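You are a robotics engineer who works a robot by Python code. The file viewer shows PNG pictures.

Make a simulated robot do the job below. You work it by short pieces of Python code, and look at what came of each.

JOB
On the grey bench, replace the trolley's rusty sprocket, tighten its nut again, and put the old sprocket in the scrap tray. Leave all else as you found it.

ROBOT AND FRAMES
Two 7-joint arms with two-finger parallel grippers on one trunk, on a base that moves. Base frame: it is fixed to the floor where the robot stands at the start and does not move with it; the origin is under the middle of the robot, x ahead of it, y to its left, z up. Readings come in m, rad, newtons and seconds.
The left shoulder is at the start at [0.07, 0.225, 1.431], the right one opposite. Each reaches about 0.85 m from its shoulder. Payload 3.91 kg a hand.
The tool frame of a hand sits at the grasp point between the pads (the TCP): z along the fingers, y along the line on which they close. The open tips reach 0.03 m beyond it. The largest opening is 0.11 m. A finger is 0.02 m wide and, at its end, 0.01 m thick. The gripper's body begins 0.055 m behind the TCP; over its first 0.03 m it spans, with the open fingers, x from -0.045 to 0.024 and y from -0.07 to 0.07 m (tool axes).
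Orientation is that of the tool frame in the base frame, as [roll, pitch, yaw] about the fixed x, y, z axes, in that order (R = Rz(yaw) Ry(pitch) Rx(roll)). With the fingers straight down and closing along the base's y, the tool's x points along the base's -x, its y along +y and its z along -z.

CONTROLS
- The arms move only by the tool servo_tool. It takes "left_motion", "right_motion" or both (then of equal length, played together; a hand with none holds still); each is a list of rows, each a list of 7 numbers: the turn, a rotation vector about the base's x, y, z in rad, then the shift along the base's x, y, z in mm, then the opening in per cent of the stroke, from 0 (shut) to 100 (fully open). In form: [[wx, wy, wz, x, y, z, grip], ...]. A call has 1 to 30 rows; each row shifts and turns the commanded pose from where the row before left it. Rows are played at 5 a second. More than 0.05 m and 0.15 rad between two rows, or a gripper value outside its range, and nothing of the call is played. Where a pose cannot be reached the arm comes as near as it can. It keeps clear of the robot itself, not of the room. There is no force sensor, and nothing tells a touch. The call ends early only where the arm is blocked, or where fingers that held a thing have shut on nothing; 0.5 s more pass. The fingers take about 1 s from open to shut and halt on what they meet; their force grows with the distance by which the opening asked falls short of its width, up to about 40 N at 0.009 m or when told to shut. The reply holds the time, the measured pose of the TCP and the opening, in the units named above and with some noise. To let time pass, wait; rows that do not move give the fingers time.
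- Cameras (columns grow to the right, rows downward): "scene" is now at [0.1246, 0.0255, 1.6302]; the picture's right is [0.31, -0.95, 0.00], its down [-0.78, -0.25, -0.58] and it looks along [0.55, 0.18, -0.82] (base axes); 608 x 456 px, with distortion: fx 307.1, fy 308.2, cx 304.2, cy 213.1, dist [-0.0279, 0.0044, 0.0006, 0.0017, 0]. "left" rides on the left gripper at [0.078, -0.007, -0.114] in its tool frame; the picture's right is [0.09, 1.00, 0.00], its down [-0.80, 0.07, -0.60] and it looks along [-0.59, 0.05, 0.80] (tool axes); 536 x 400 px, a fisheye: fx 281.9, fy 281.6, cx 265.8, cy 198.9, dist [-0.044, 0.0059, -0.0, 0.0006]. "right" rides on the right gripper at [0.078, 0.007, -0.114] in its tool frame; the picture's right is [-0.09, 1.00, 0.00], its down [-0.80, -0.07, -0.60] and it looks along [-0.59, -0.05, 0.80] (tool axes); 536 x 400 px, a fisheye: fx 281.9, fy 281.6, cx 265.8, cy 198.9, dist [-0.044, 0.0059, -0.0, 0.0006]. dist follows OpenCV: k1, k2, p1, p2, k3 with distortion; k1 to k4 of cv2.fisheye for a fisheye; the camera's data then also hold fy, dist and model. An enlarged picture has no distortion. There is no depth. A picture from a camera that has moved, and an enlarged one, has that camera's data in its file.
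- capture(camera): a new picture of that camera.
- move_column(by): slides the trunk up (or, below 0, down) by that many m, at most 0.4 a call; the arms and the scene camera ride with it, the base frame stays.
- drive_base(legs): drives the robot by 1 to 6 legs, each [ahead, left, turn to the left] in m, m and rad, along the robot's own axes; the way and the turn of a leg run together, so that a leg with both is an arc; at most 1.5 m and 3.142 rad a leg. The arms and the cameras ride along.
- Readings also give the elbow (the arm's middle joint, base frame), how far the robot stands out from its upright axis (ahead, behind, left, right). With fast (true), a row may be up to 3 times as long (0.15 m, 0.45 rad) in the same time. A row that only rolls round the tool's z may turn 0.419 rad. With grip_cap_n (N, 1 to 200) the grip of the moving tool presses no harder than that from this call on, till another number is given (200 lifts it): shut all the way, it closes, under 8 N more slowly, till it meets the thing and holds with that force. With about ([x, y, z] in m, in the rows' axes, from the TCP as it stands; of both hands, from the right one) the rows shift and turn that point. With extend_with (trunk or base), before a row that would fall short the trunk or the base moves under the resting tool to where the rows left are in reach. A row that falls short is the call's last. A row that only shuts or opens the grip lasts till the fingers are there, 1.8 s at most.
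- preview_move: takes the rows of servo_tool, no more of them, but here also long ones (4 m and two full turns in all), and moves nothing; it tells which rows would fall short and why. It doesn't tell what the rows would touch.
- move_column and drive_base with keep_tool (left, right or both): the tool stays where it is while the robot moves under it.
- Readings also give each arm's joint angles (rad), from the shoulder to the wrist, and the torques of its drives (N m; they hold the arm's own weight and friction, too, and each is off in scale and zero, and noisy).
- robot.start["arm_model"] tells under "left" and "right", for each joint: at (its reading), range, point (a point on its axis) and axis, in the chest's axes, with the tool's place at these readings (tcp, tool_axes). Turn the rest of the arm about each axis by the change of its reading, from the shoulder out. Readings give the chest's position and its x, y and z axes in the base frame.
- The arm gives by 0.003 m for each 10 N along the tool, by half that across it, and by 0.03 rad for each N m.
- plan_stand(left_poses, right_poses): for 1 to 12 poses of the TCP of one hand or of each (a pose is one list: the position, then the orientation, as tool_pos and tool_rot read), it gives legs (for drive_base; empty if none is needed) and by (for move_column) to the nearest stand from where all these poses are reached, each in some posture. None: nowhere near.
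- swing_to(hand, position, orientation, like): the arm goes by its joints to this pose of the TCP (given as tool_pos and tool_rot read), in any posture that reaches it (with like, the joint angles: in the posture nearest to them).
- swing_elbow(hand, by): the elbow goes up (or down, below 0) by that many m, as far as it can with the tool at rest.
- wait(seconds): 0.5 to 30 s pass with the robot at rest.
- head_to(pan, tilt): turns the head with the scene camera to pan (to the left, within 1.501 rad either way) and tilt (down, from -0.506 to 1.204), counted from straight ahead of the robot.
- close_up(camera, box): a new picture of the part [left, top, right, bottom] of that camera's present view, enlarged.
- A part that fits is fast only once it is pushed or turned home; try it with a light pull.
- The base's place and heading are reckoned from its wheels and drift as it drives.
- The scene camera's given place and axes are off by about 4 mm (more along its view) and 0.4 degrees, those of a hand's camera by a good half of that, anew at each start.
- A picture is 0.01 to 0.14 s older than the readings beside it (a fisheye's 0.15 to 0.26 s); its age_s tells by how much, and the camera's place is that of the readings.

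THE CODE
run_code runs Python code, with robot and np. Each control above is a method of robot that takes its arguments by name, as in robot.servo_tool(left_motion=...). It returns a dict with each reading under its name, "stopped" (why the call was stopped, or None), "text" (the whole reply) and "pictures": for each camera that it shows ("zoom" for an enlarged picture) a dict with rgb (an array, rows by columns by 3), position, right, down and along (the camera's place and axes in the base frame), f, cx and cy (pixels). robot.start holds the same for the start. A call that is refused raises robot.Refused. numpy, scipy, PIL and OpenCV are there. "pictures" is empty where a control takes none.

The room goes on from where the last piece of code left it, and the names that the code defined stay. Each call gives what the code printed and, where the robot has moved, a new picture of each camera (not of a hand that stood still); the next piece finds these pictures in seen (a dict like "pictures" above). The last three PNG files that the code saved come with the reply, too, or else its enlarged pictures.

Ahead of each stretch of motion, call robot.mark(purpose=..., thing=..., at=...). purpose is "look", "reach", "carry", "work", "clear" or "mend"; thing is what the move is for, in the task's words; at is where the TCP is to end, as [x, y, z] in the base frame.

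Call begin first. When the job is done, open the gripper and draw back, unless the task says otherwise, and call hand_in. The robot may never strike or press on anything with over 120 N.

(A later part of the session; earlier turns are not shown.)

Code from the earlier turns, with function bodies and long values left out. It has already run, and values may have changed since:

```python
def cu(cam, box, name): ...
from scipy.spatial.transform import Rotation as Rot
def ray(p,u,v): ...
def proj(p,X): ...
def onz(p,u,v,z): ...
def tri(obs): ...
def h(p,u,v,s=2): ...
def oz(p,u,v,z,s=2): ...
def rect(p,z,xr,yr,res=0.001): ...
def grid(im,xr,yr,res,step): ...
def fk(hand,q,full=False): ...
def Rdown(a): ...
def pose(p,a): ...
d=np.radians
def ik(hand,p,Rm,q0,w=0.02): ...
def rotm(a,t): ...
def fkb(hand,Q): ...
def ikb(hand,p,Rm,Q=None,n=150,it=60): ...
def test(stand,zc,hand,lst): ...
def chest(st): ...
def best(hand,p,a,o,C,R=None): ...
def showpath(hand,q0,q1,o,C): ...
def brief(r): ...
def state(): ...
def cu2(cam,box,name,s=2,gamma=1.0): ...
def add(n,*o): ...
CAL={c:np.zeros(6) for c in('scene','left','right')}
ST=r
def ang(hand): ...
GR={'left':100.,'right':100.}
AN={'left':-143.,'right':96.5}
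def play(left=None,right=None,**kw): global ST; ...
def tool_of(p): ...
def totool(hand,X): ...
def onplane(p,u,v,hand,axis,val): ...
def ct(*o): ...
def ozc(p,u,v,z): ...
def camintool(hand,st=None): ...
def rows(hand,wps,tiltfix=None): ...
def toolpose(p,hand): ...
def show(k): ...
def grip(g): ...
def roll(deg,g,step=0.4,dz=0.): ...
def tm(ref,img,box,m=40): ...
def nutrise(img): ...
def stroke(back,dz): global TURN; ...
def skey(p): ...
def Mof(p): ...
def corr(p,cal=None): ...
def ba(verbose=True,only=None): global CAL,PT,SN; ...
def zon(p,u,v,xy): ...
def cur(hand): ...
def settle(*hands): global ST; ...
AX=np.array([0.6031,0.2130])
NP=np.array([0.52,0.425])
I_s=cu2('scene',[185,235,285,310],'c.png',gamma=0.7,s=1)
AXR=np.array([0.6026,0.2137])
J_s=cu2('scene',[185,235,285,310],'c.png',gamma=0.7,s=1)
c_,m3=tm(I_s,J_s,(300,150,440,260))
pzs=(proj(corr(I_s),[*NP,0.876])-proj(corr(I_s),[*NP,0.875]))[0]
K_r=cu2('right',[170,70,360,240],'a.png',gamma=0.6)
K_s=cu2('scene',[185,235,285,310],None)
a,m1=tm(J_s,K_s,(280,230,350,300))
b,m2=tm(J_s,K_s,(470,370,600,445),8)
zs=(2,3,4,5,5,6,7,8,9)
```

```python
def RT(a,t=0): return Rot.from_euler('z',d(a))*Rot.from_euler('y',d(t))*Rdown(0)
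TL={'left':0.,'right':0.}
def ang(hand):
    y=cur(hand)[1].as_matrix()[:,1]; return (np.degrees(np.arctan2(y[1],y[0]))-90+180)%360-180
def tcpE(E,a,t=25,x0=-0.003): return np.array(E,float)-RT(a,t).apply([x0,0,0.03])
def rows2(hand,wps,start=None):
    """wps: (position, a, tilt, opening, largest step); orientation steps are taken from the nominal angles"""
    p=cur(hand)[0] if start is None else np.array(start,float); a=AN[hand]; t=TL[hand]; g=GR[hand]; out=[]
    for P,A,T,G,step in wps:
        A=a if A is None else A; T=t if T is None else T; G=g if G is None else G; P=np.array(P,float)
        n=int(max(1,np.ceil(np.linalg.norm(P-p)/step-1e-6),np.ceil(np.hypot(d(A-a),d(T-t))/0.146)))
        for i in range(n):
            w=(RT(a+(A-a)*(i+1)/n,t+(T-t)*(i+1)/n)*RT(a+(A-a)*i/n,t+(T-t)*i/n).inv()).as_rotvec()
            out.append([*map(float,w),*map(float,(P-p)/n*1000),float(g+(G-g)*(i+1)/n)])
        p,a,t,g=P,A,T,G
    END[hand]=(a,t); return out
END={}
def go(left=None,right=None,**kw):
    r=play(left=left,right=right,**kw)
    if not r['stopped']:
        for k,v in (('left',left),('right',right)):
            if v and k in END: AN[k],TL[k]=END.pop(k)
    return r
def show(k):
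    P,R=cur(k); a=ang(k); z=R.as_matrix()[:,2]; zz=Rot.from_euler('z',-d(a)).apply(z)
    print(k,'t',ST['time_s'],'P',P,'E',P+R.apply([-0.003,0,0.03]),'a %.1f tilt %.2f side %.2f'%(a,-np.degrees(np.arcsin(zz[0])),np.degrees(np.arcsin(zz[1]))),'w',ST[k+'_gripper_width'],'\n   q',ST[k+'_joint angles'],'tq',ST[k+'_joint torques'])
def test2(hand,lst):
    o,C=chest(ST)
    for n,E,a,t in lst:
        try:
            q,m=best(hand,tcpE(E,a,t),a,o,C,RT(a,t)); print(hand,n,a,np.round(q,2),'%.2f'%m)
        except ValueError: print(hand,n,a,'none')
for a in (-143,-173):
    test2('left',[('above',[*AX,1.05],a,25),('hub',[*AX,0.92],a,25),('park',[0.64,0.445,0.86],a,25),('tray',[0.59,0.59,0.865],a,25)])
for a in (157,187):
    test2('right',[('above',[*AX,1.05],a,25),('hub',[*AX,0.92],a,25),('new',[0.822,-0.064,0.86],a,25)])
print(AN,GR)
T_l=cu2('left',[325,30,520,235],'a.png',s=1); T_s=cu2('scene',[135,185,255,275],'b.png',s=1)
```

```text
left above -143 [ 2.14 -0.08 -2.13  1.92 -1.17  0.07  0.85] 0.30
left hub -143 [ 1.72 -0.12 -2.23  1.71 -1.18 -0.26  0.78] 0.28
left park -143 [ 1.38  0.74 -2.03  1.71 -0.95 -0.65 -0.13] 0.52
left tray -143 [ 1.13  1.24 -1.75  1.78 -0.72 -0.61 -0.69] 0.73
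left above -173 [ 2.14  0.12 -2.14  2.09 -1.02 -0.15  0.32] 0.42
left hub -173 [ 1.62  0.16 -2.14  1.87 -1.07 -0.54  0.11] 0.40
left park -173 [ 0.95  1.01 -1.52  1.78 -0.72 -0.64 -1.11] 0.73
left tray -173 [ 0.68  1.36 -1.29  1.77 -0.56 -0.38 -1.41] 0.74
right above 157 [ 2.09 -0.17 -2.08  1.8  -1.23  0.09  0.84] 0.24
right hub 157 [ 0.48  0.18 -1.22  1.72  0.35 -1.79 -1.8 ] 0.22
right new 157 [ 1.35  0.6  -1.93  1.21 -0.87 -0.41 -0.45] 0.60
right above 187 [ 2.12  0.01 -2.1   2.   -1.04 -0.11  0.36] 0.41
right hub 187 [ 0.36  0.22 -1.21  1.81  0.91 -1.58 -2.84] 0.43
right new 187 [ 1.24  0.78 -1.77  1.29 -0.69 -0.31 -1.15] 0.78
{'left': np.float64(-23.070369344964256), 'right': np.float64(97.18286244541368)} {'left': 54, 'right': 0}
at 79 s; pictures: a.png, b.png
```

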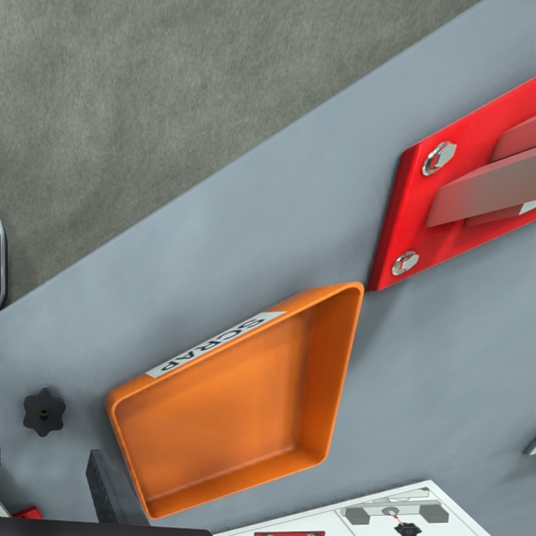

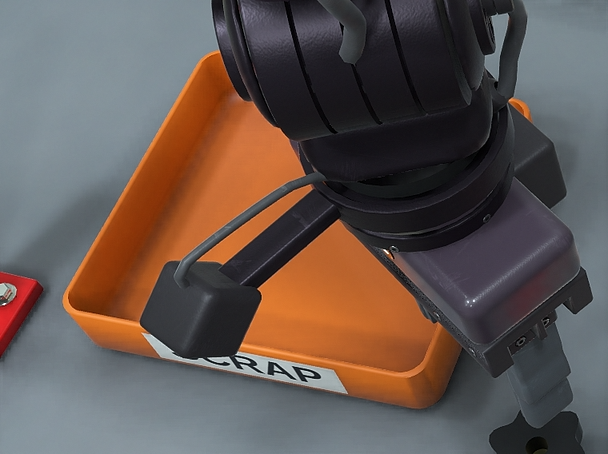

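```python
print('tray',ct((T_s,62,305),(T_l,364,284)) if False else '', [onz(corr(T_s),u,v,0.884) for u,v in [(60,308),(422,380),(208,50),(532,104)]], tri([(corr(T_s),62,306),(corr(T_l),364,284)]))
def flow(hand,wps,start=None):
    """wps: (row number, position, a, tilt, opening); a shape-keeping smooth curve that starts and ends at rest"""
    from scipy.interpolate import PchipInterpolator
    p=cur(hand)[0] if start is None else np.array(start,float); v=[np.r_[p,AN[hand],TL[hand],GR[hand]]]; ts=[0]
    for n,P,A,T,G in wps:
        l=v[-1]; v.append(np.r_[P,l[3] if A is None else A,l[4] if T is None else T,l[5] if G is None else G]); ts.append(n)
    V=PchipInterpolator([-1]+ts+[ts[-1]+1],np.array([v[0]]+v+[v[-1]]))(np.arange(ts[-1]+1)); out=[]
    for a,b in zip(V[:-1],V[1:]):
        w=(RT(b[3],b[4])*RT(a[3],a[4]).inv()).as_rotvec(); out.append([*map(float,w),*map(float,(b-a)[:3]*1000),float(np.clip(b[5],0,100))])
    A=np.array(out); mw,mp=np.linalg.norm(A[:,:3],axis=1).max(),np.linalg.norm(A[:,3:6],axis=1).max()
    assert mw<0.15 and mp<50,(hand,mw,mp)
    END[hand]=(V[-1][3],V[-1][4]); return out
BP=np.array([0.62,-0.055])
Rr=flow('right',[(11,[0.618,-0.04,1.04],None,None,0),(14,[*BP,0.975],None,None,0),(22,[*BP,0.8805],None,None,0)])
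Pt=tcpE([*AX,1.03],-173,25,-0.005)
Lr=flow('left',[(3,[0.521,0.424,1.01],-37,2,54),(11,[0.55,0.37,1.065],-98,12.5,54),(19,Pt+[-0.004,0.016,0.006],-159,23,54),(22,Pt,-173,25,54)])
print(robot.preview_move(left_motion=Lr,right_motion=Rr)['text'])
robot.mark(purpose='carry', thing='crossbar', at=[*BP,0.881])
r=go(left=Lr,right=Rr)
settle('left','right')
M_r=cu2('right',[170,70,360,240],'a.png',gamma=0.6,s=1)
M_l=cu2('left',[170,60,360,240],'b.png',gamma=0.8)
M_s=cu2('scene',[290,220,390,295],'c.png',gamma=0.8)
```

```text
tray  [array([0.4961, 0.675 , 0.884 ]), array([0.5263, 0.4888, 0.884 ]), array([0.6598, 0.7032, 0.884 ]), array([0.6915, 0.5181, 0.884 ])] (array([0.4914, 0.6599, 0.904 ]), [0.3, 0.3])
every row is in reach
left t 83.9 P [0.594  0.2108 1.0597] E [0.6039 0.2122 1.0313] a -172.9 tilt 25.19 side -0.26 w 0.0594 
   q [2.046, 0.131, -2.131, 2.065, -1.059, -0.223, 0.298] tq [14.7, 3.82, 5.99, -1.64, -0.29, -0.43, 0.11]
right t 83.9 P [ 0.6207 -0.0574  0.8833] E [ 0.6203 -0.0544  0.8533] a 97.3 tilt -0.11 side -0.14 w 0.0414 
   q [1.504, 0.843, -2.157, 1.747, -0.944, -0.152, 0.86] tq [11.24, -0.79, 5.78, 0.48, 0.23, 0.24, 0.01]
left t 84.4 P [0.5939 0.2109 1.0599] E [0.6039 0.2123 1.0315] a -172.9 tilt 25.20 side -0.26 w 0.0594 
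   q [2.046, 0.131, -2.131, 2.065, -1.059, -0.223, 0.298] tq [14.4, 2.83, 6.14, -1.73, -0.32, -0.34, 0.08]
right t 84.4 P [ 0.6207 -0.0573  0.8833] E [ 0.6204 -0.0543  0.8533] a 97.3 tilt -0.11 side -0.14 w 0.0414 
   q [1.504, 0.843, -2.157, 1.747, -0.944, -0.152, 0.859] tq [11.14, 0.22, 5.87, 0.75, 0.61, 0.32, -0.18]
at 84 s; pictures: scene, right, left, a.png, b.png, c.png
```

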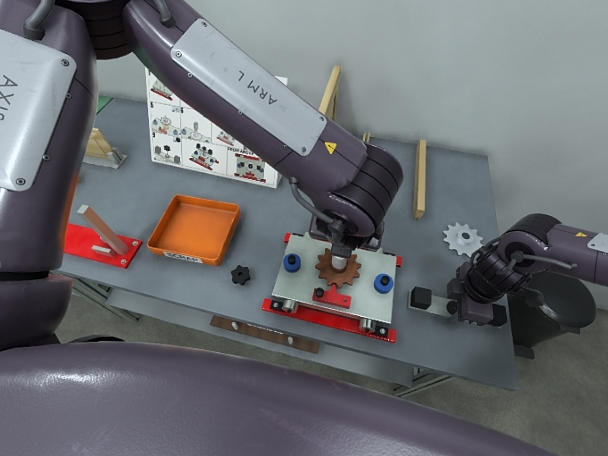

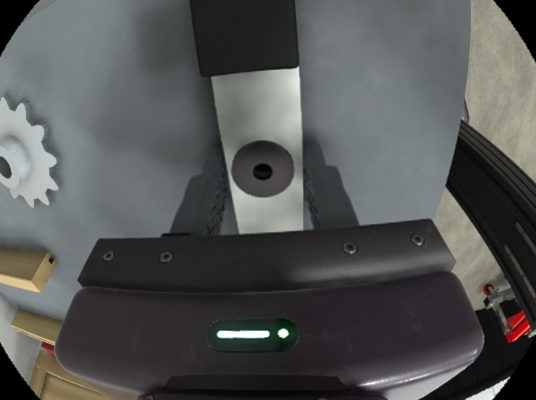

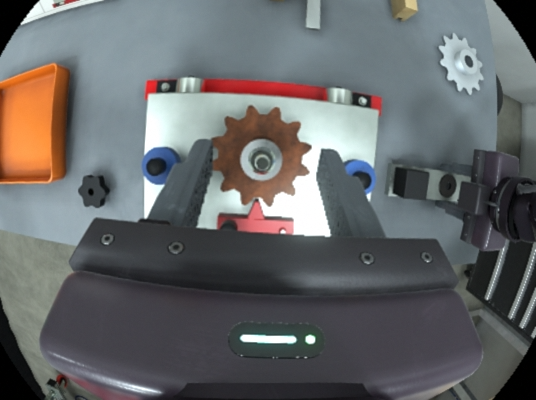

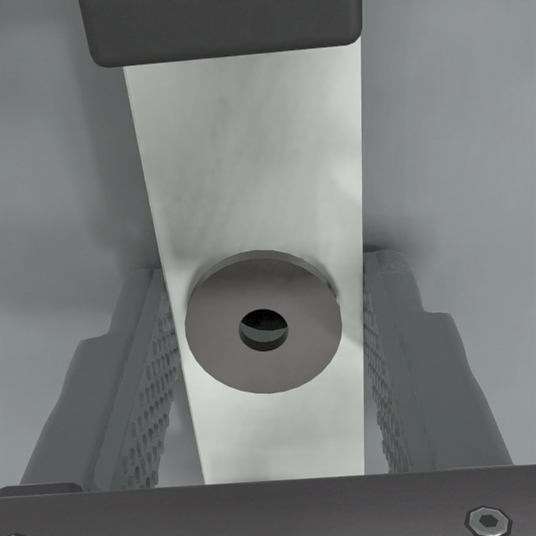

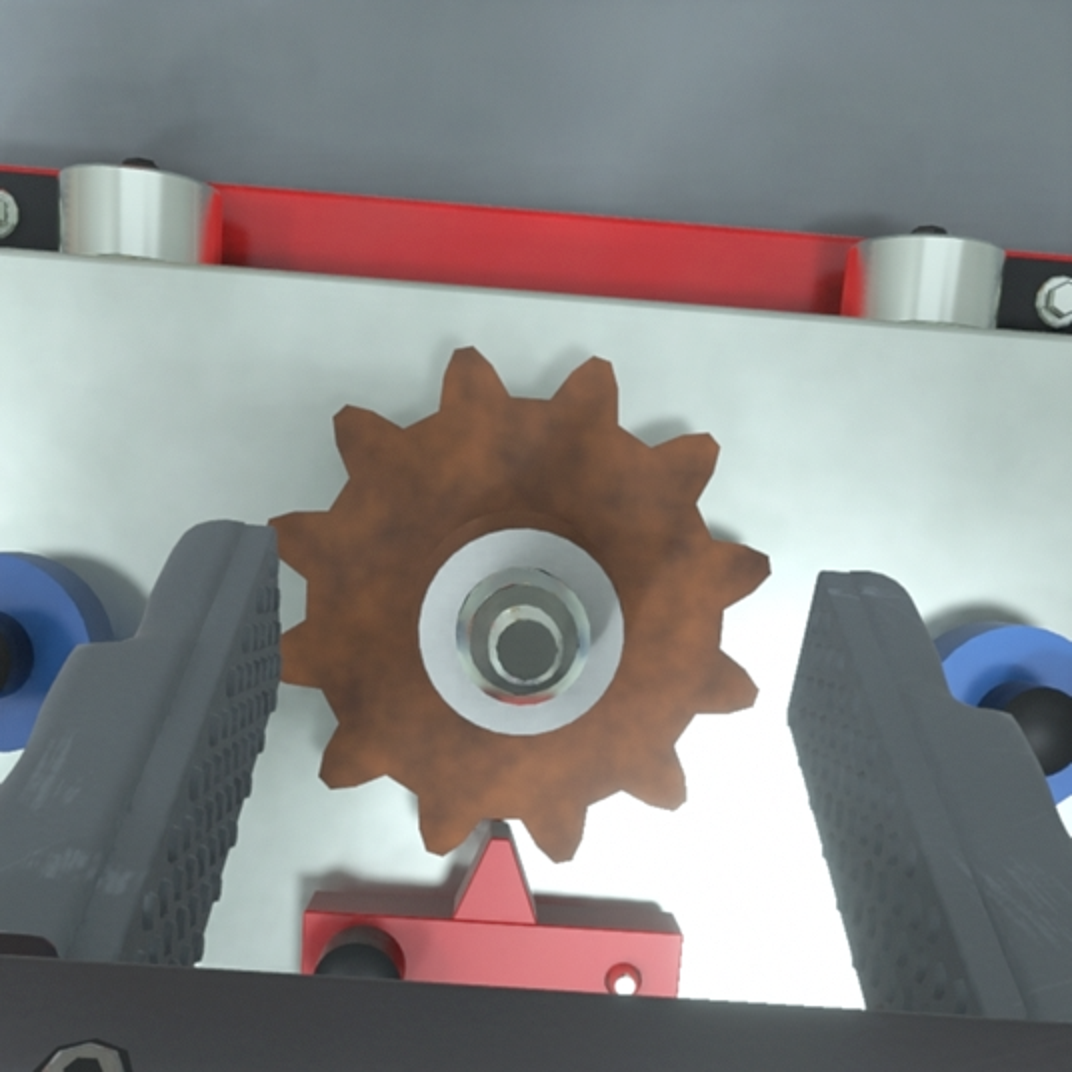

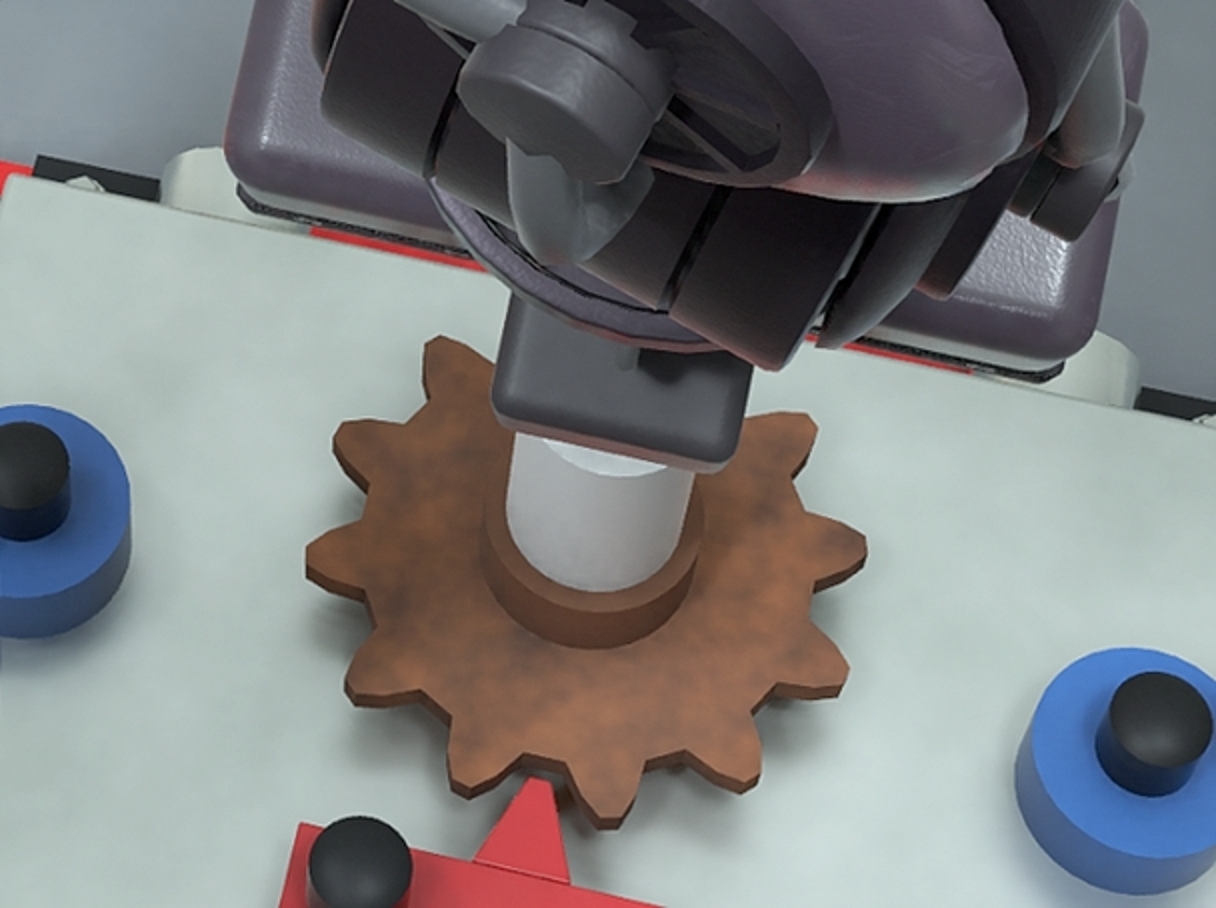

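```python
MF=robot.capture(camera='left')['pictures']['left'];MF['cam']='left'
add('stud',h(M_l,527,648)); add('pin',h(M_l,624,986)); add('pawlFL',h(M_l,304,910),h(M_s,299,823)); add('pawlFR',h(M_l,682,937)); add('pawltip',h(M_l,501,838),h(M_s,540,780)); add('boltFR',h(M_l,1063,302))
tl=[(464,348),(602,360),(714,439),(769,565),(756,698),(679,806),(563,860),(436,853),(324,781),(340,410)]
X=np.array([ozc(M_l,u,v,0.916) for u,v in tl]); 
add('ot_a',h(M_l,563,860),h(M_s,608,819)); add('ot_b',h(M_l,769,565),h(M_s,865,544)); add('ot_c',h(M_l,340,410),h(M_s,434,339))
ba(only=('nut','stud','pawltip','ot_a','ot_b','ot_c'))
X=np.array([ozc(M_l,u,v,PT['ot_a'][2]) for u,v in tl])
def circ(X):
    A=np.c_[2*X[:,:2],np.ones(len(X))]; s=np.linalg.lstsq(A,(X[:,:2]**2).sum(1),rcond=None)[0]; return s[:2],np.sqrt(s[2]+s[:2]@s[:2])
c,rad=circ(X);print(c,rad,np.round(np.degrees(np.arctan2(X[:,1]-c[1],X[:,0]-c[0]))%30,1))
print('pawl dir',np.degrees(np.arctan2(*(PT['pawltip'][:2]-c)[::-1])))
print('spacer',circ(np.array([ozc(M_l,u,v,0.978) for u,v in [(419,632),(624,632),(522,528),(522,735)]])))
print('shaft',circ(np.array([ozc(M_l,u,v,0.985) for u,v in [(457,636),(591,636),(524,568),(524,704)]])))
M_l2=cu2('left',[0,50,150,215],'a.png',gamma=0.8)
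M_l3=cu2('left',[375,20,536,240],'b.png',gamma=0.8)
M_r2=cu2('right',[0,90,100,300],'c.png',gamma=0.8)
```

```text
scene [ 0.2  1.3 -5.8  2.  -1.8 -1.3] +- [1.3 1.5 1.8 2.2 2.  1.8]
left [ 0.1  0.4  1.7  0.7 -0.9  0.6] +- [0.4 0.8 1.2 1.3 1.3 1.5]
right [ 1.3  0.4 -0.4 -1.5  0.7  0.9] +- [0.8 1.  1.3 2.1 1.8 1.7]
snap rms [0.3  0.24 0.23 0.9  0.66 1.02]
nut [0.6023 0.2134 1.0206] [0.4 0.4 1.3] s0.4 l0.3 l0.1 s0.2 l0.1 l0.0 s0.2
pin [0.5317 0.1759 0.9206] [0.4 0.5 1.4] s0.0 r0.5 l0.4 l0.1 s0.4 l0.2 r0.1 l0.9 l0.1
pawltip [0.5567 0.2074 0.9163] [0.4 0.4 1.5] s0.1 r0.8 s0.4 l0.2 r0.4 l0.2 s0.1
plateNR [0.5259 0.0734 0.8988] [0.5 0.6 1.4] s0.9 r0.3 l0.1 l0.1
stud [0.6028 0.2132 1.0127] [0.4 0.4 1.5] s0.2 r0.1 l0.0
ot_a [0.5547 0.1937 0.9156] [0.5 0.5 1.6] l0.1 s0.3
ot_b [0.6223 0.1656 0.9167] [0.5 0.5 1.8] l0.0 s0.0
ot_c [0.6342 0.2544 0.917 ] [0.5 0.5 2. ] l0.1 s0.5
[0.6026 0.2134] 0.05200058282333475 [22.5 22.5 22.6 22.4 22.5 22.2 22.5 22.9 22.3 22.5]
pawl dir -172.5295305137621
spacer (array([0.6026, 0.2132]), np.float64(0.016085867281383264))
shaft (array([0.6026, 0.213 ]), np.float64(0.01021012491413829))
at 84 s; pictures: a.png, b.png, c.png
```

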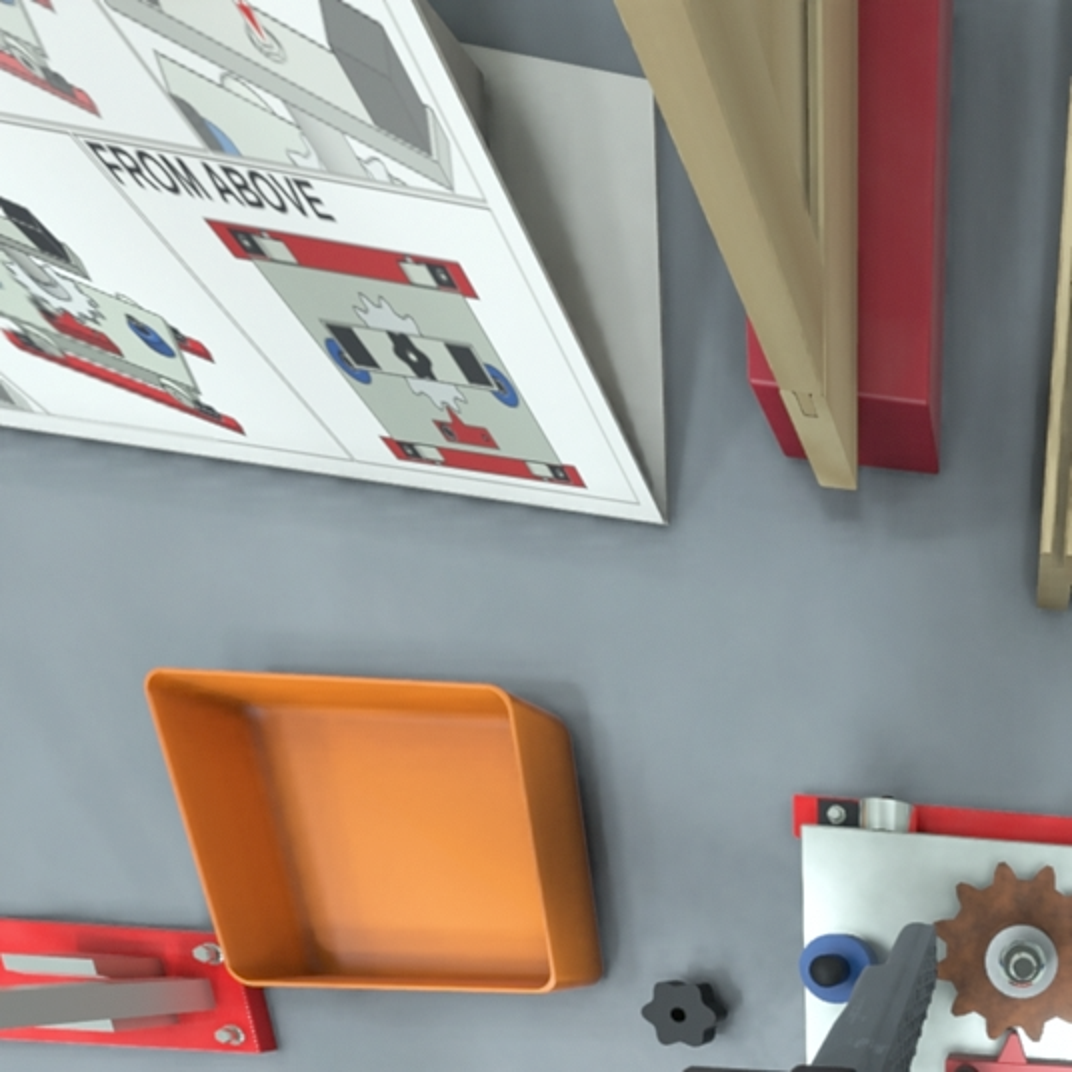

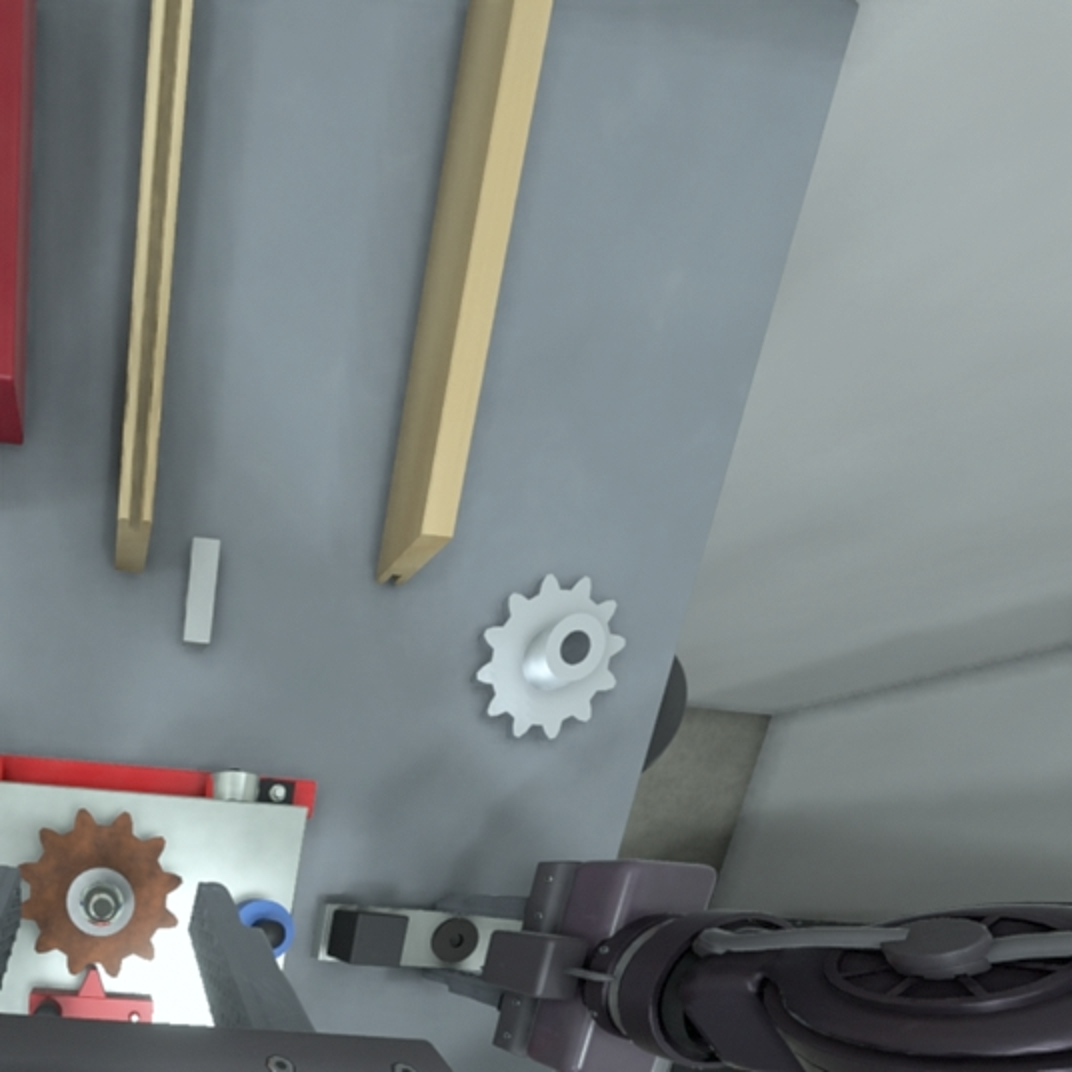

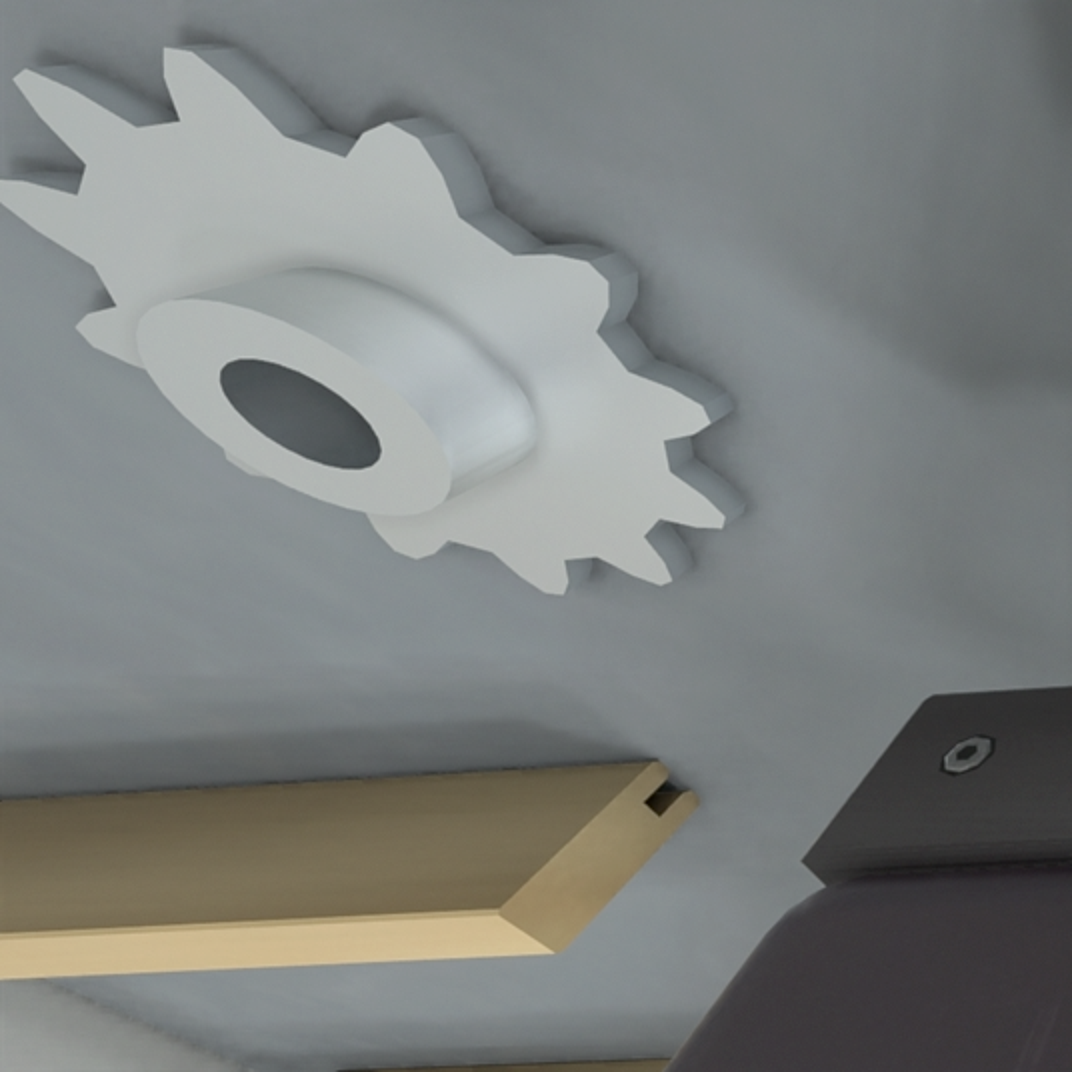

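```python
add('newbore',h(M_r2,301,414),h(M_l3,575,647))
TR=[ct((M_l2,146,675),(T_s,416,100))[0],ct((M_l2,505,686),(T_s,1064,208))[0],ct((M_l2,553,992),(T_s,844,760))[0],ct((M_l2,232,985),(T_s,122,616))[0]];print(TR,np.mean(TR,0))
ba(only=('stud','newbore','nt0','nt6'))
BAR_PARK=cur('right'); BAR_PARK_IMG=M_r
robot.mark(purpose='clear', thing='crossbar', at=[*BP,0.95])
r=play(right=[[0,0,0,0,0,1.0,0],[0,0,0,0,0,0,54]])
BAR_OPEN=cur('right'); BAR_OPEN_IMG=cu2('right',[170,70,360,240],None)
AXL=np.array([0.6027,0.2135]); NS=PT['newbore'][:2].copy()
Pt=tcpE([*AXL,0.944],-173,25,-0.005)
Lr=flow('left',[(3,tcpE([*AXL,1.015],-173,25,-0.005),None,None,52),(11,Pt,None,None,46)])
Pn=tcpE([*NS,0.895],188.4,25)
Rr=flow('right',[(4,[*cur('right')[0][:2],0.94],None,None,54),(12,[0.73,-0.062,0.965],145,13,54),(21,Pn,188.4,25,54)])
print(robot.preview_move(right_motion=Rr)['text'])
robot.mark(purpose='reach', thing='spacer', at=list(Pt))
r=go(left=Lr,right=Rr)
settle('left','right')
O_l=cu2('left',[170,60,360,240],'a.png',gamma=0.8)
O_r=cu2('right',[160,50,370,250],'b.png',gamma=1)
```

```text
[array([0.6532, 0.6937, 0.8953]), array([0.6866, 0.5135, 0.8943]), array([0.5232, 0.4842, 0.8961]), array([0.4921, 0.6639, 0.898 ])] [0.5888 0.5888 0.8959]
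scene [ 0.5  1.5 -5.9  2.3 -2.2 -1.5] +- [1.2 1.5 1.8 2.2 1.9 1.8]
left [-0.   0.4  1.6  0.8 -0.4  1.1] +- [0.4 0.8 1.2 1.3 1.2 1.4]
right [ 1.2  0.7 -0.3 -1.1  1.   0.2] +- [0.8 1.  1.3 1.9 1.7 1.7]
snap rms [0.3  0.23 0.22 0.89 0.69 0.86]
pin [0.5317 0.1759 0.9206] [0.4 0.4 1.4] s0.1 r0.4 l0.4 l0.1 s0.4 l0.2 r0.1 l0.9 l0.1
pawltip [0.5568 0.2074 0.9163] [0.4 0.4 1.4] s0.1 r0.9 s0.4 l0.2 r0.4 l0.2 s0.1
plateNR [0.526  0.0734 0.8987] [0.5 0.6 1.4] s0.9 r0.3 l0.1 l0.1
newbore [ 0.8222 -0.0642  0.8721] [0.8 0.8 1.4] s0.3 r0.2 l0.4 l0.2 r0.0 r0.0 l0.5
nt6 [ 0.7698 -0.0589  0.8578] [0.8 0.7 1.5] s0.8 r0.2 r0.1 l0.3
nt0 [ 0.8737 -0.0696  0.8564] [1.  0.8 1.6] s0.1 r0.2 r0.2 l0.5
stud [0.6029 0.2132 1.0129] [0.4 0.4 1.5] s0.2 r0.1 l0.0
right t 86.1 P [ 0.6208 -0.0554  0.8801] E [ 0.6205 -0.0524  0.8501] a 97.3 tilt -0.10 side -0.03 w 0.0597 
   q [1.497, 0.836, -2.157, 1.742, -0.939, -0.152, 0.86] tq [12.69, 0.16, 6.82, 1.05, -0.14, 0.17, -0.05]
every row is in reach
left t 90.8 P [0.5937 0.2122 0.9735] E [0.6035 0.2135 0.945 ] a -173.1 tilt 24.91 side -0.17 w 0.0504 
   q [1.859, 0.044, -2.279, 1.95, -0.942, -0.389, 0.267] tq [14.56, 2.66, 5.66, -0.95, -0.25, -0.37, 0.08]
right t 90.8 P [ 0.8124 -0.0665  0.9233] E [ 0.8222 -0.0652  0.8949] a -171.8 tilt 24.92 side 0.21 w 0.0597 
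   q [1.553, 0.757, -2.154, 1.412, -0.632, -0.194, -0.937] tq [16.09, -0.09, 7.7, -0.72, 0.73, -0.26, -0.05]
left t 91.3 P [0.5937 0.2123 0.9734] E [0.6035 0.2136 0.945 ] a -173.0 tilt 24.92 side -0.17 w 0.0504 
   q [1.859, 0.044, -2.279, 1.95, -0.942, -0.389, 0.267] tq [14.66, 2.3, 5.69, -0.93, -0.26, -0.39, 0.08]
right t 91.3 P [ 0.8124 -0.0663  0.9233] E [ 0.8222 -0.065   0.8948] a -171.8 tilt 24.92 side 0.21 w 0.0597 
   q [1.553, 0.757, -2.154, 1.412, -0.632, -0.194, -0.935] tq [16.32, 0.06, 7.7, -0.81, 0.64, -0.18, -0.08]
at 91 s; pictures: scene, right, left, a.png, b.png
```

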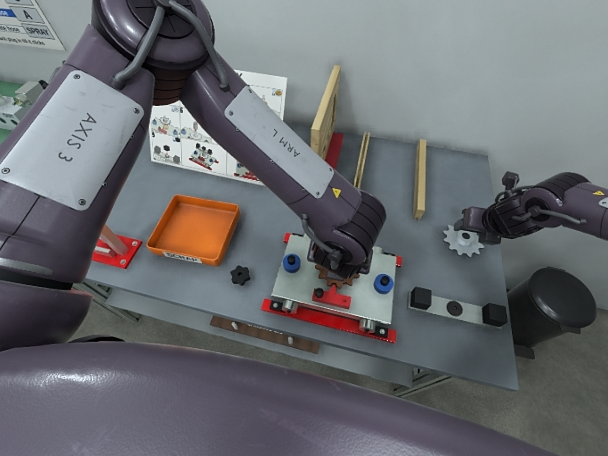

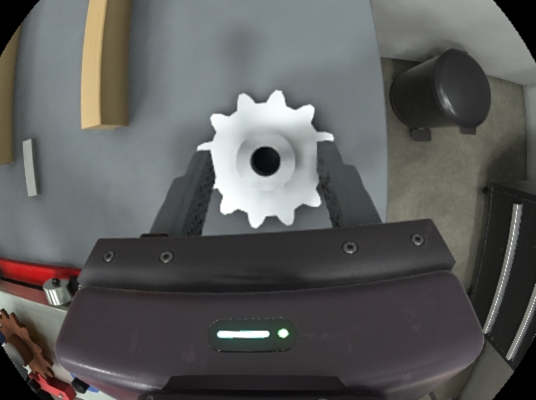

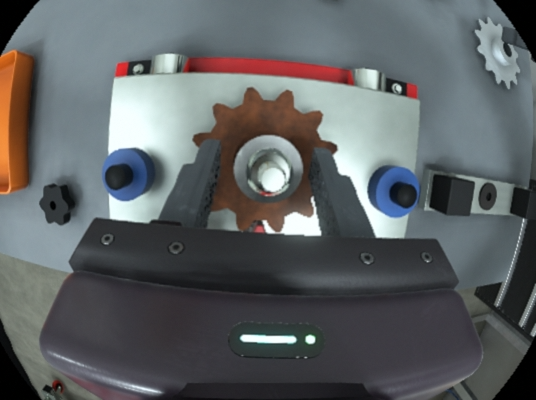

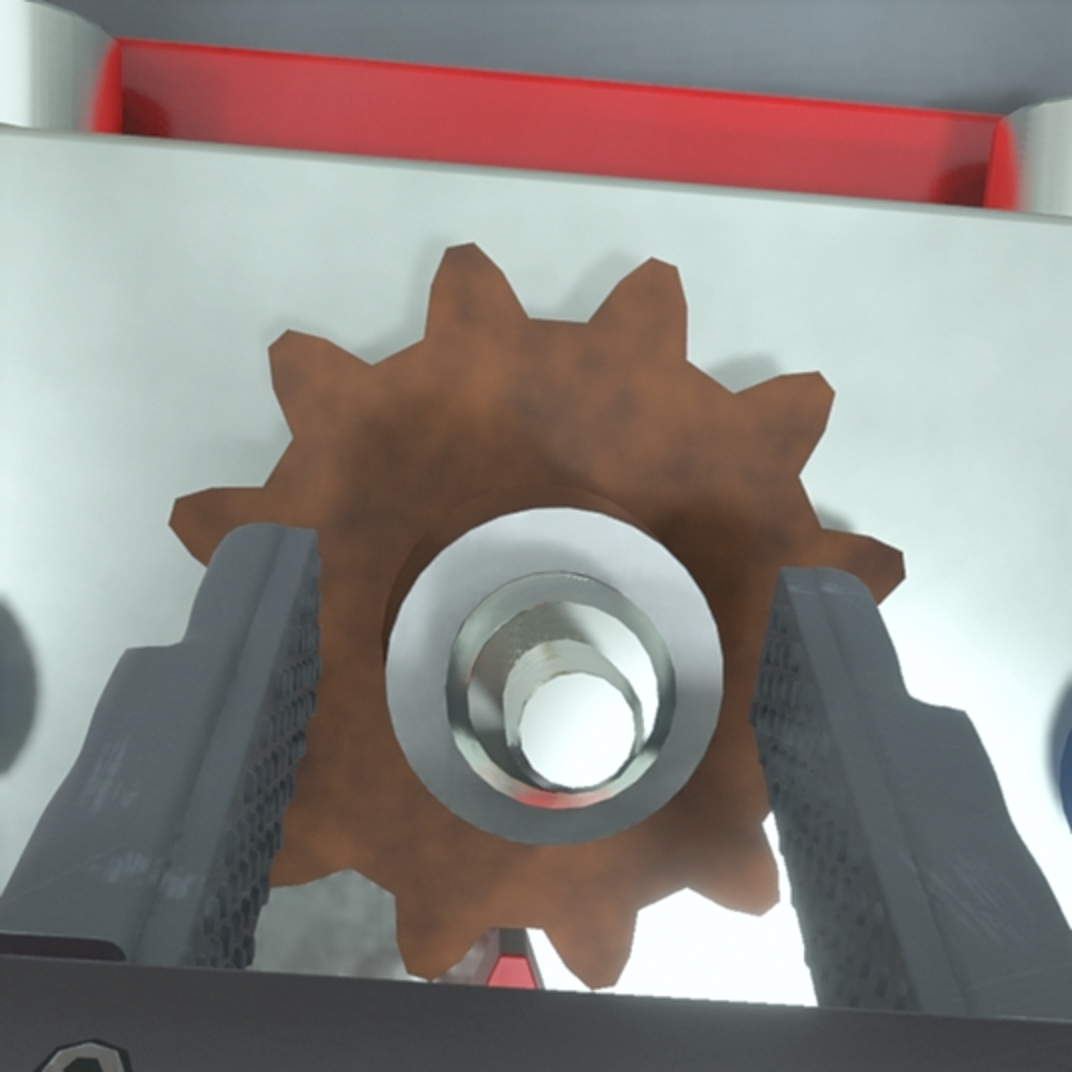

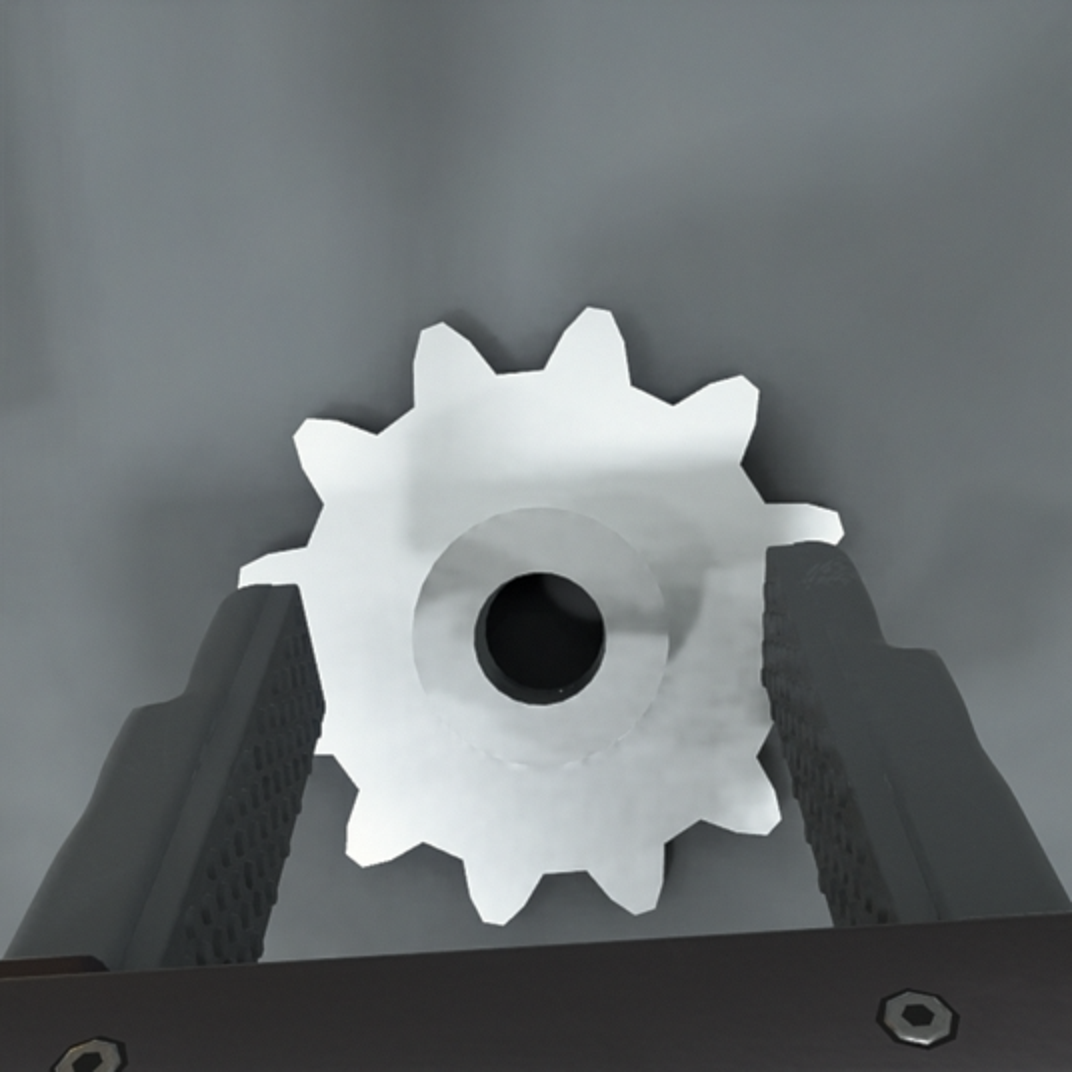

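```python
add('stud',h(O_l,578,729)); add('ot_b',h(O_l,904,565)); add('ot_c',h(O_l,278,338)); add('pawltip',h(O_l,514,957))
add('newbore',h(O_r,540,638))
tl=[(432,326),(599,308),(750,383),(841,523),(774,826),(644,912),(494,924),(354,859),(239,579),(300,427)]
for u,v in tl:
    X=ozc(O_r,u,v,0.857)-[*NS,0]; k=int(round((np.degrees(np.arctan2(X[1],X[0]))+6)/30))%12
    if k%3==0: add('nt%d'%k,h(O_r,u,v))
ba(only=('stud','newbore','nt0','nt3','nt6','nt9'))
def camtool(p):
    """the picture's camera in the tool's axes (mount as calibrated), free of reading noise"""
    P,R=toolpose(p,p['cam']); c=CAL[p['cam']]; M=Mof(p); q=dict(p); Ri=R.inv()
    q['position']=Ri.apply(np.array(p['position'])+M@c[:3]-P)
    q['right'],q['down'],q['along']=Ri.apply((M@Rot.from_rotvec(c[3:]).as_matrix()).T); return q
def live(p):
    q=camtool(p); P,R=cur(p['cam'])
    q['position']=P+R.apply(q['position']); q['right'],q['down'],q['along']=R.apply([q['right'],q['down'],q['along']]); return q
X=np.array([oz(live(O_r),u,v,0.857) for u,v in tl]); c,rad=circ(X);print(c,rad,np.round(np.degrees(np.arctan2(X[:,1]-c[1],X[:,0]-c[0]))%30,1), oz(live(O_r),540,638,0.872))
print('hub',circ(np.array([oz(live(O_r),u,v,0.872) for u,v in [(413,636),(669,640),(540,507)]])),'bore',circ(np.array([oz(live(O_r),u,v,0.872) for u,v in [(474,637),(606,637),(540,572),(540,705)]])))
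print('left',oz(live(O_l),578,729,1.0128),oz(live(O_l),554,675,0.978))
```

```text
scene [ 0.5  1.6 -6.2  2.5 -1.6 -1.1] +- [1.2 1.5 1.8 2.2 1.9 1.7]
left [-0.   0.4  1.9  1.  -0.8  1.7] +- [0.4 0.7 1.1 1.2 1.1 1.3]
right [ 0.9 -0.1 -0.7 -1.5  0.9  0.3] +- [0.7 0.8 1.2 1.9 1.7 1.5]
snap rms [0.36 0.22 0.31 0.73 0.62 0.89]
pin [0.5318 0.1756 0.9203] [0.4 0.4 1.2] s0.1 r0.4 l0.4 l0.1 s0.4 l0.2 r0.1 l0.9 l0.1
pawltip [0.5569 0.207  0.9162] [0.4 0.3 1.3] s0.1 r1.0 s0.3 l0.2 r0.4 l0.3 s0.2 l0.1
plateNR [0.5261 0.0729 0.8984] [0.5 0.5 1.2] s0.9 r0.3 l0.1 l0.1
newbore [ 0.8222 -0.065   0.8721] [0.6 0.5 1.3] s0.2 r0.1 l0.3 l0.1 r0.2 r0.0 l0.6 r0.2
nt6 [ 0.7701 -0.0596  0.8573] [0.6 0.5 1.3] s0.8 r0.2 r0.1 l0.3 r0.1
nt3 [ 0.8274 -0.0133  0.8569] [0.6 0.5 1.3] s0.3 r0.1 r0.5 l0.6 r0.1
nt0 [ 0.874  -0.0706  0.8561] [0.7 0.6 1.4] s0.1 r0.3 r0.2 l0.5 r0.1
nt9 [ 0.8168 -0.1168  0.8563] [0.9 0.6 1.9] s0.0 r0.1 r0.1
stud [0.6031 0.2128 1.0126] [0.4 0.3 1.4] s0.2 r0.1 l0.0 l0.0
[ 0.8218 -0.0649] 0.051853292057989386 [23.8 23.8 23.8 23.7 23.9 23.6 24.  23.6 23.9 23.8] [ 0.8219 -0.0648  0.872 ]
hub (array([ 0.8218, -0.0649]), np.float64(0.01995117890195421)) bore (array([ 0.8217, -0.0648]), np.float64(0.010293100351652632))
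left [0.603  0.2128 1.0128] [0.6034 0.2131 0.978 ]
at 91 s; pictures: none, as the robot has not moved
```

```python
NS=np.array([0.8219,-0.0649]); AXL=np.array([0.6031,0.2129])
robot.mark(purpose='reach', thing='spacer', at=list(cur('left')[0]))
r=play(left=[[0,0,0,0.1,-0.6,0,38],[0,0,0,0,0,0,0]])
settle('left'); SP_ON=cur('left'); SP_ON_IMG=cu2('left',[170,60,360,240],'a.png',gamma=0.8,s=1)
SP=np.array([0.635,0.44]); P0=cur('left')[0]
Pp=tcpE([*SP,0.8615],-173,25,-0.005)
robot.mark(purpose='carry', thing='spacer', at=list(Pp))
r=go(left=flow('left',[(10,P0+[0,0,0.097],None,None,0)]), right=flow('right',[(10,tcpE([*NS,0.8617],188.4,25),None,None,50)]))
SP_UP=cur('left'); SP_UP_IMG=cu2('left',[170,60,360,240],'b.png',gamma=0.8,s=1)
Q_r=cu2('right',[160,50,370,250],'c.png',gamma=1,s=1)
```

```text
left t 92.3 P [0.5938 0.2114 0.9736] E [0.6036 0.2128 0.9452] a -173.0 tilt 24.90 side -0.29 w 0.0311 
   q [1.857, 0.04, -2.276, 1.946, -0.946, -0.386, 0.267] tq [14.31, 2.08, 5.96, -0.25, 0.09, -0.35, 0.11]
left t 92.8 P [0.5937 0.2115 0.9738] E [0.6036 0.2129 0.9454] a -173.0 tilt 24.91 side -0.27 w 0.0314 
   q [1.859, 0.04, -2.276, 1.946, -0.946, -0.387, 0.267] tq [14.28, 2.21, 6.09, -0.28, 0.03, -0.22, 0.13]
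left t 95.5 P [0.5944 0.2119 1.0695] E [0.6042 0.2132 1.041 ] a -173.0 tilt 24.92 side -0.26 w 0.0314 
   q [2.079, 0.143, -2.112, 2.084, -1.07, -0.188, 0.304] tq [13.56, 3.32, 5.97, -2.34, -0.33, -0.42, 0.11]
right t 95.5 P [ 0.8138 -0.0659  0.892 ] E [ 0.8235 -0.0644  0.8635] a -171.3 tilt 24.85 side 0.04 w 0.0564 
   q [1.478, 0.719, -2.161, 1.333, -0.565, -0.182, -0.963] tq [16.82, 0.99, 7.31, -0.74, 0.69, -0.18, -0.1]
at 96 s; pictures: scene, right, left, a.png, b.png, c.png
```

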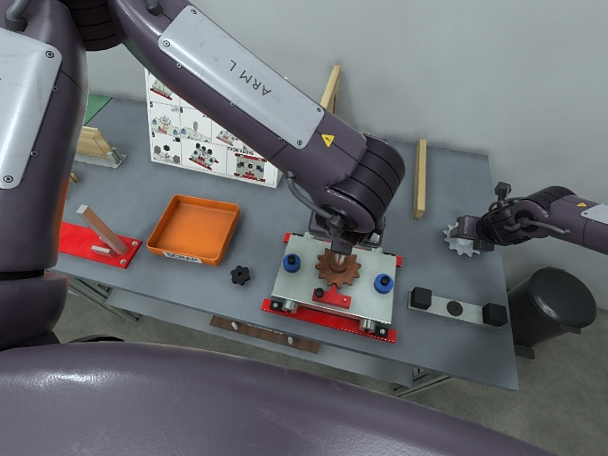

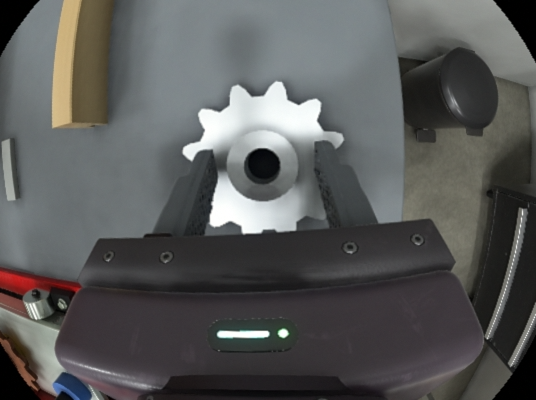

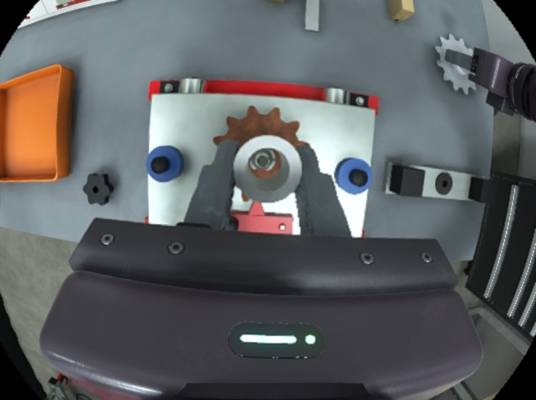

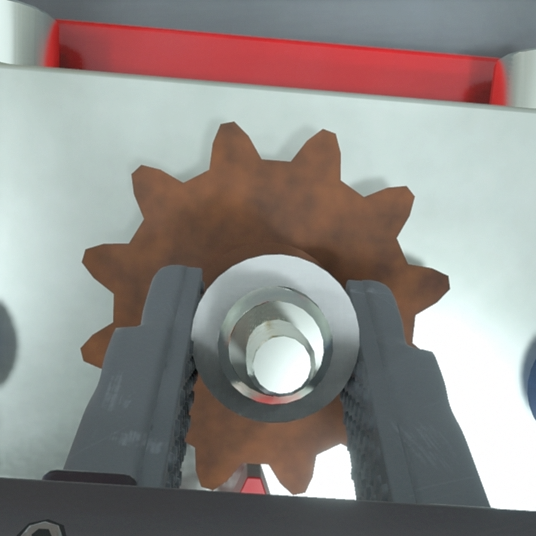

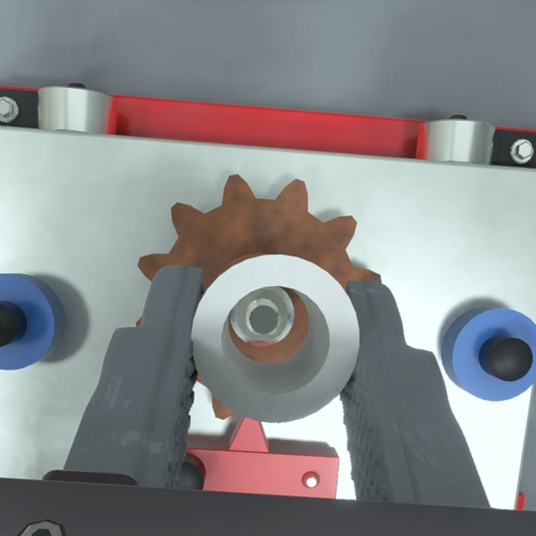

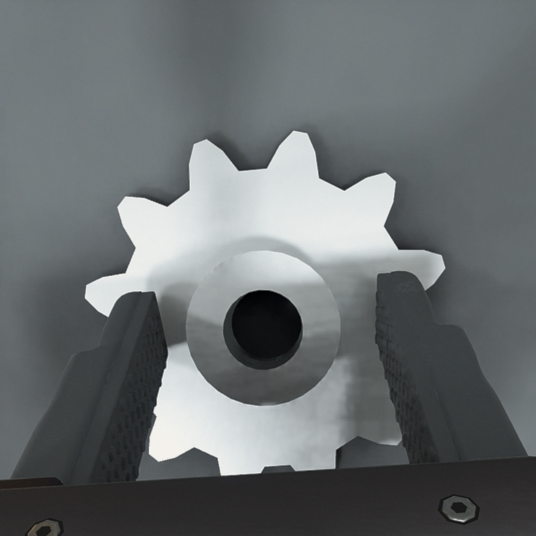

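```python
r=go(left=flow('left',[(7,[Pp[0]-0.003,Pp[1]-0.02,1.035],None,None,0),(10,[Pp[0],Pp[1],0.965],None,None,0),(16,Pp,None,None,0)]))
settle('left','right')
R_l=cu2('left',[170,60,360,240],'a.png',gamma=0.8,s=1)
R_r=cu2('right',[160,50,370,250],'b.png',gamma=1)
R_s=cu2('scene',[430,205,510,265],'c.png',gamma=1)
```

```text
left t 99.7 P [0.6258 0.4386 0.8913] E [0.6356 0.4399 0.8628] a -173.1 tilt 24.86 side -0.16 w 0.0314 
   q [1.468, 0.911, -2.171, 1.833, -0.595, -0.546, -0.829] tq [13.86, 1.65, 7.07, 1.91, 0.48, -0.36, 0.13]
left t 100.2 P [0.6257 0.4385 0.8915] E [0.6355 0.4398 0.863 ] a -173.1 tilt 24.87 side -0.17 w 0.0314 
   q [1.468, 0.911, -2.171, 1.833, -0.595, -0.546, -0.829] tq [14.02, 1.47, 7.1, 1.58, 0.6, -0.29, 0.08]
right t 100.2 P [ 0.8133 -0.066   0.8917] E [ 0.823  -0.0645  0.8633] a -171.3 tilt 24.86 side 0.12 w 0.0564 
   q [1.478, 0.719, -2.161, 1.333, -0.565, -0.182, -0.963] tq [16.56, 0.74, 7.2, -0.97, 0.66, -0.15, -0.08]
at 100 s; pictures: scene, left, a.png, b.png, c.png
```

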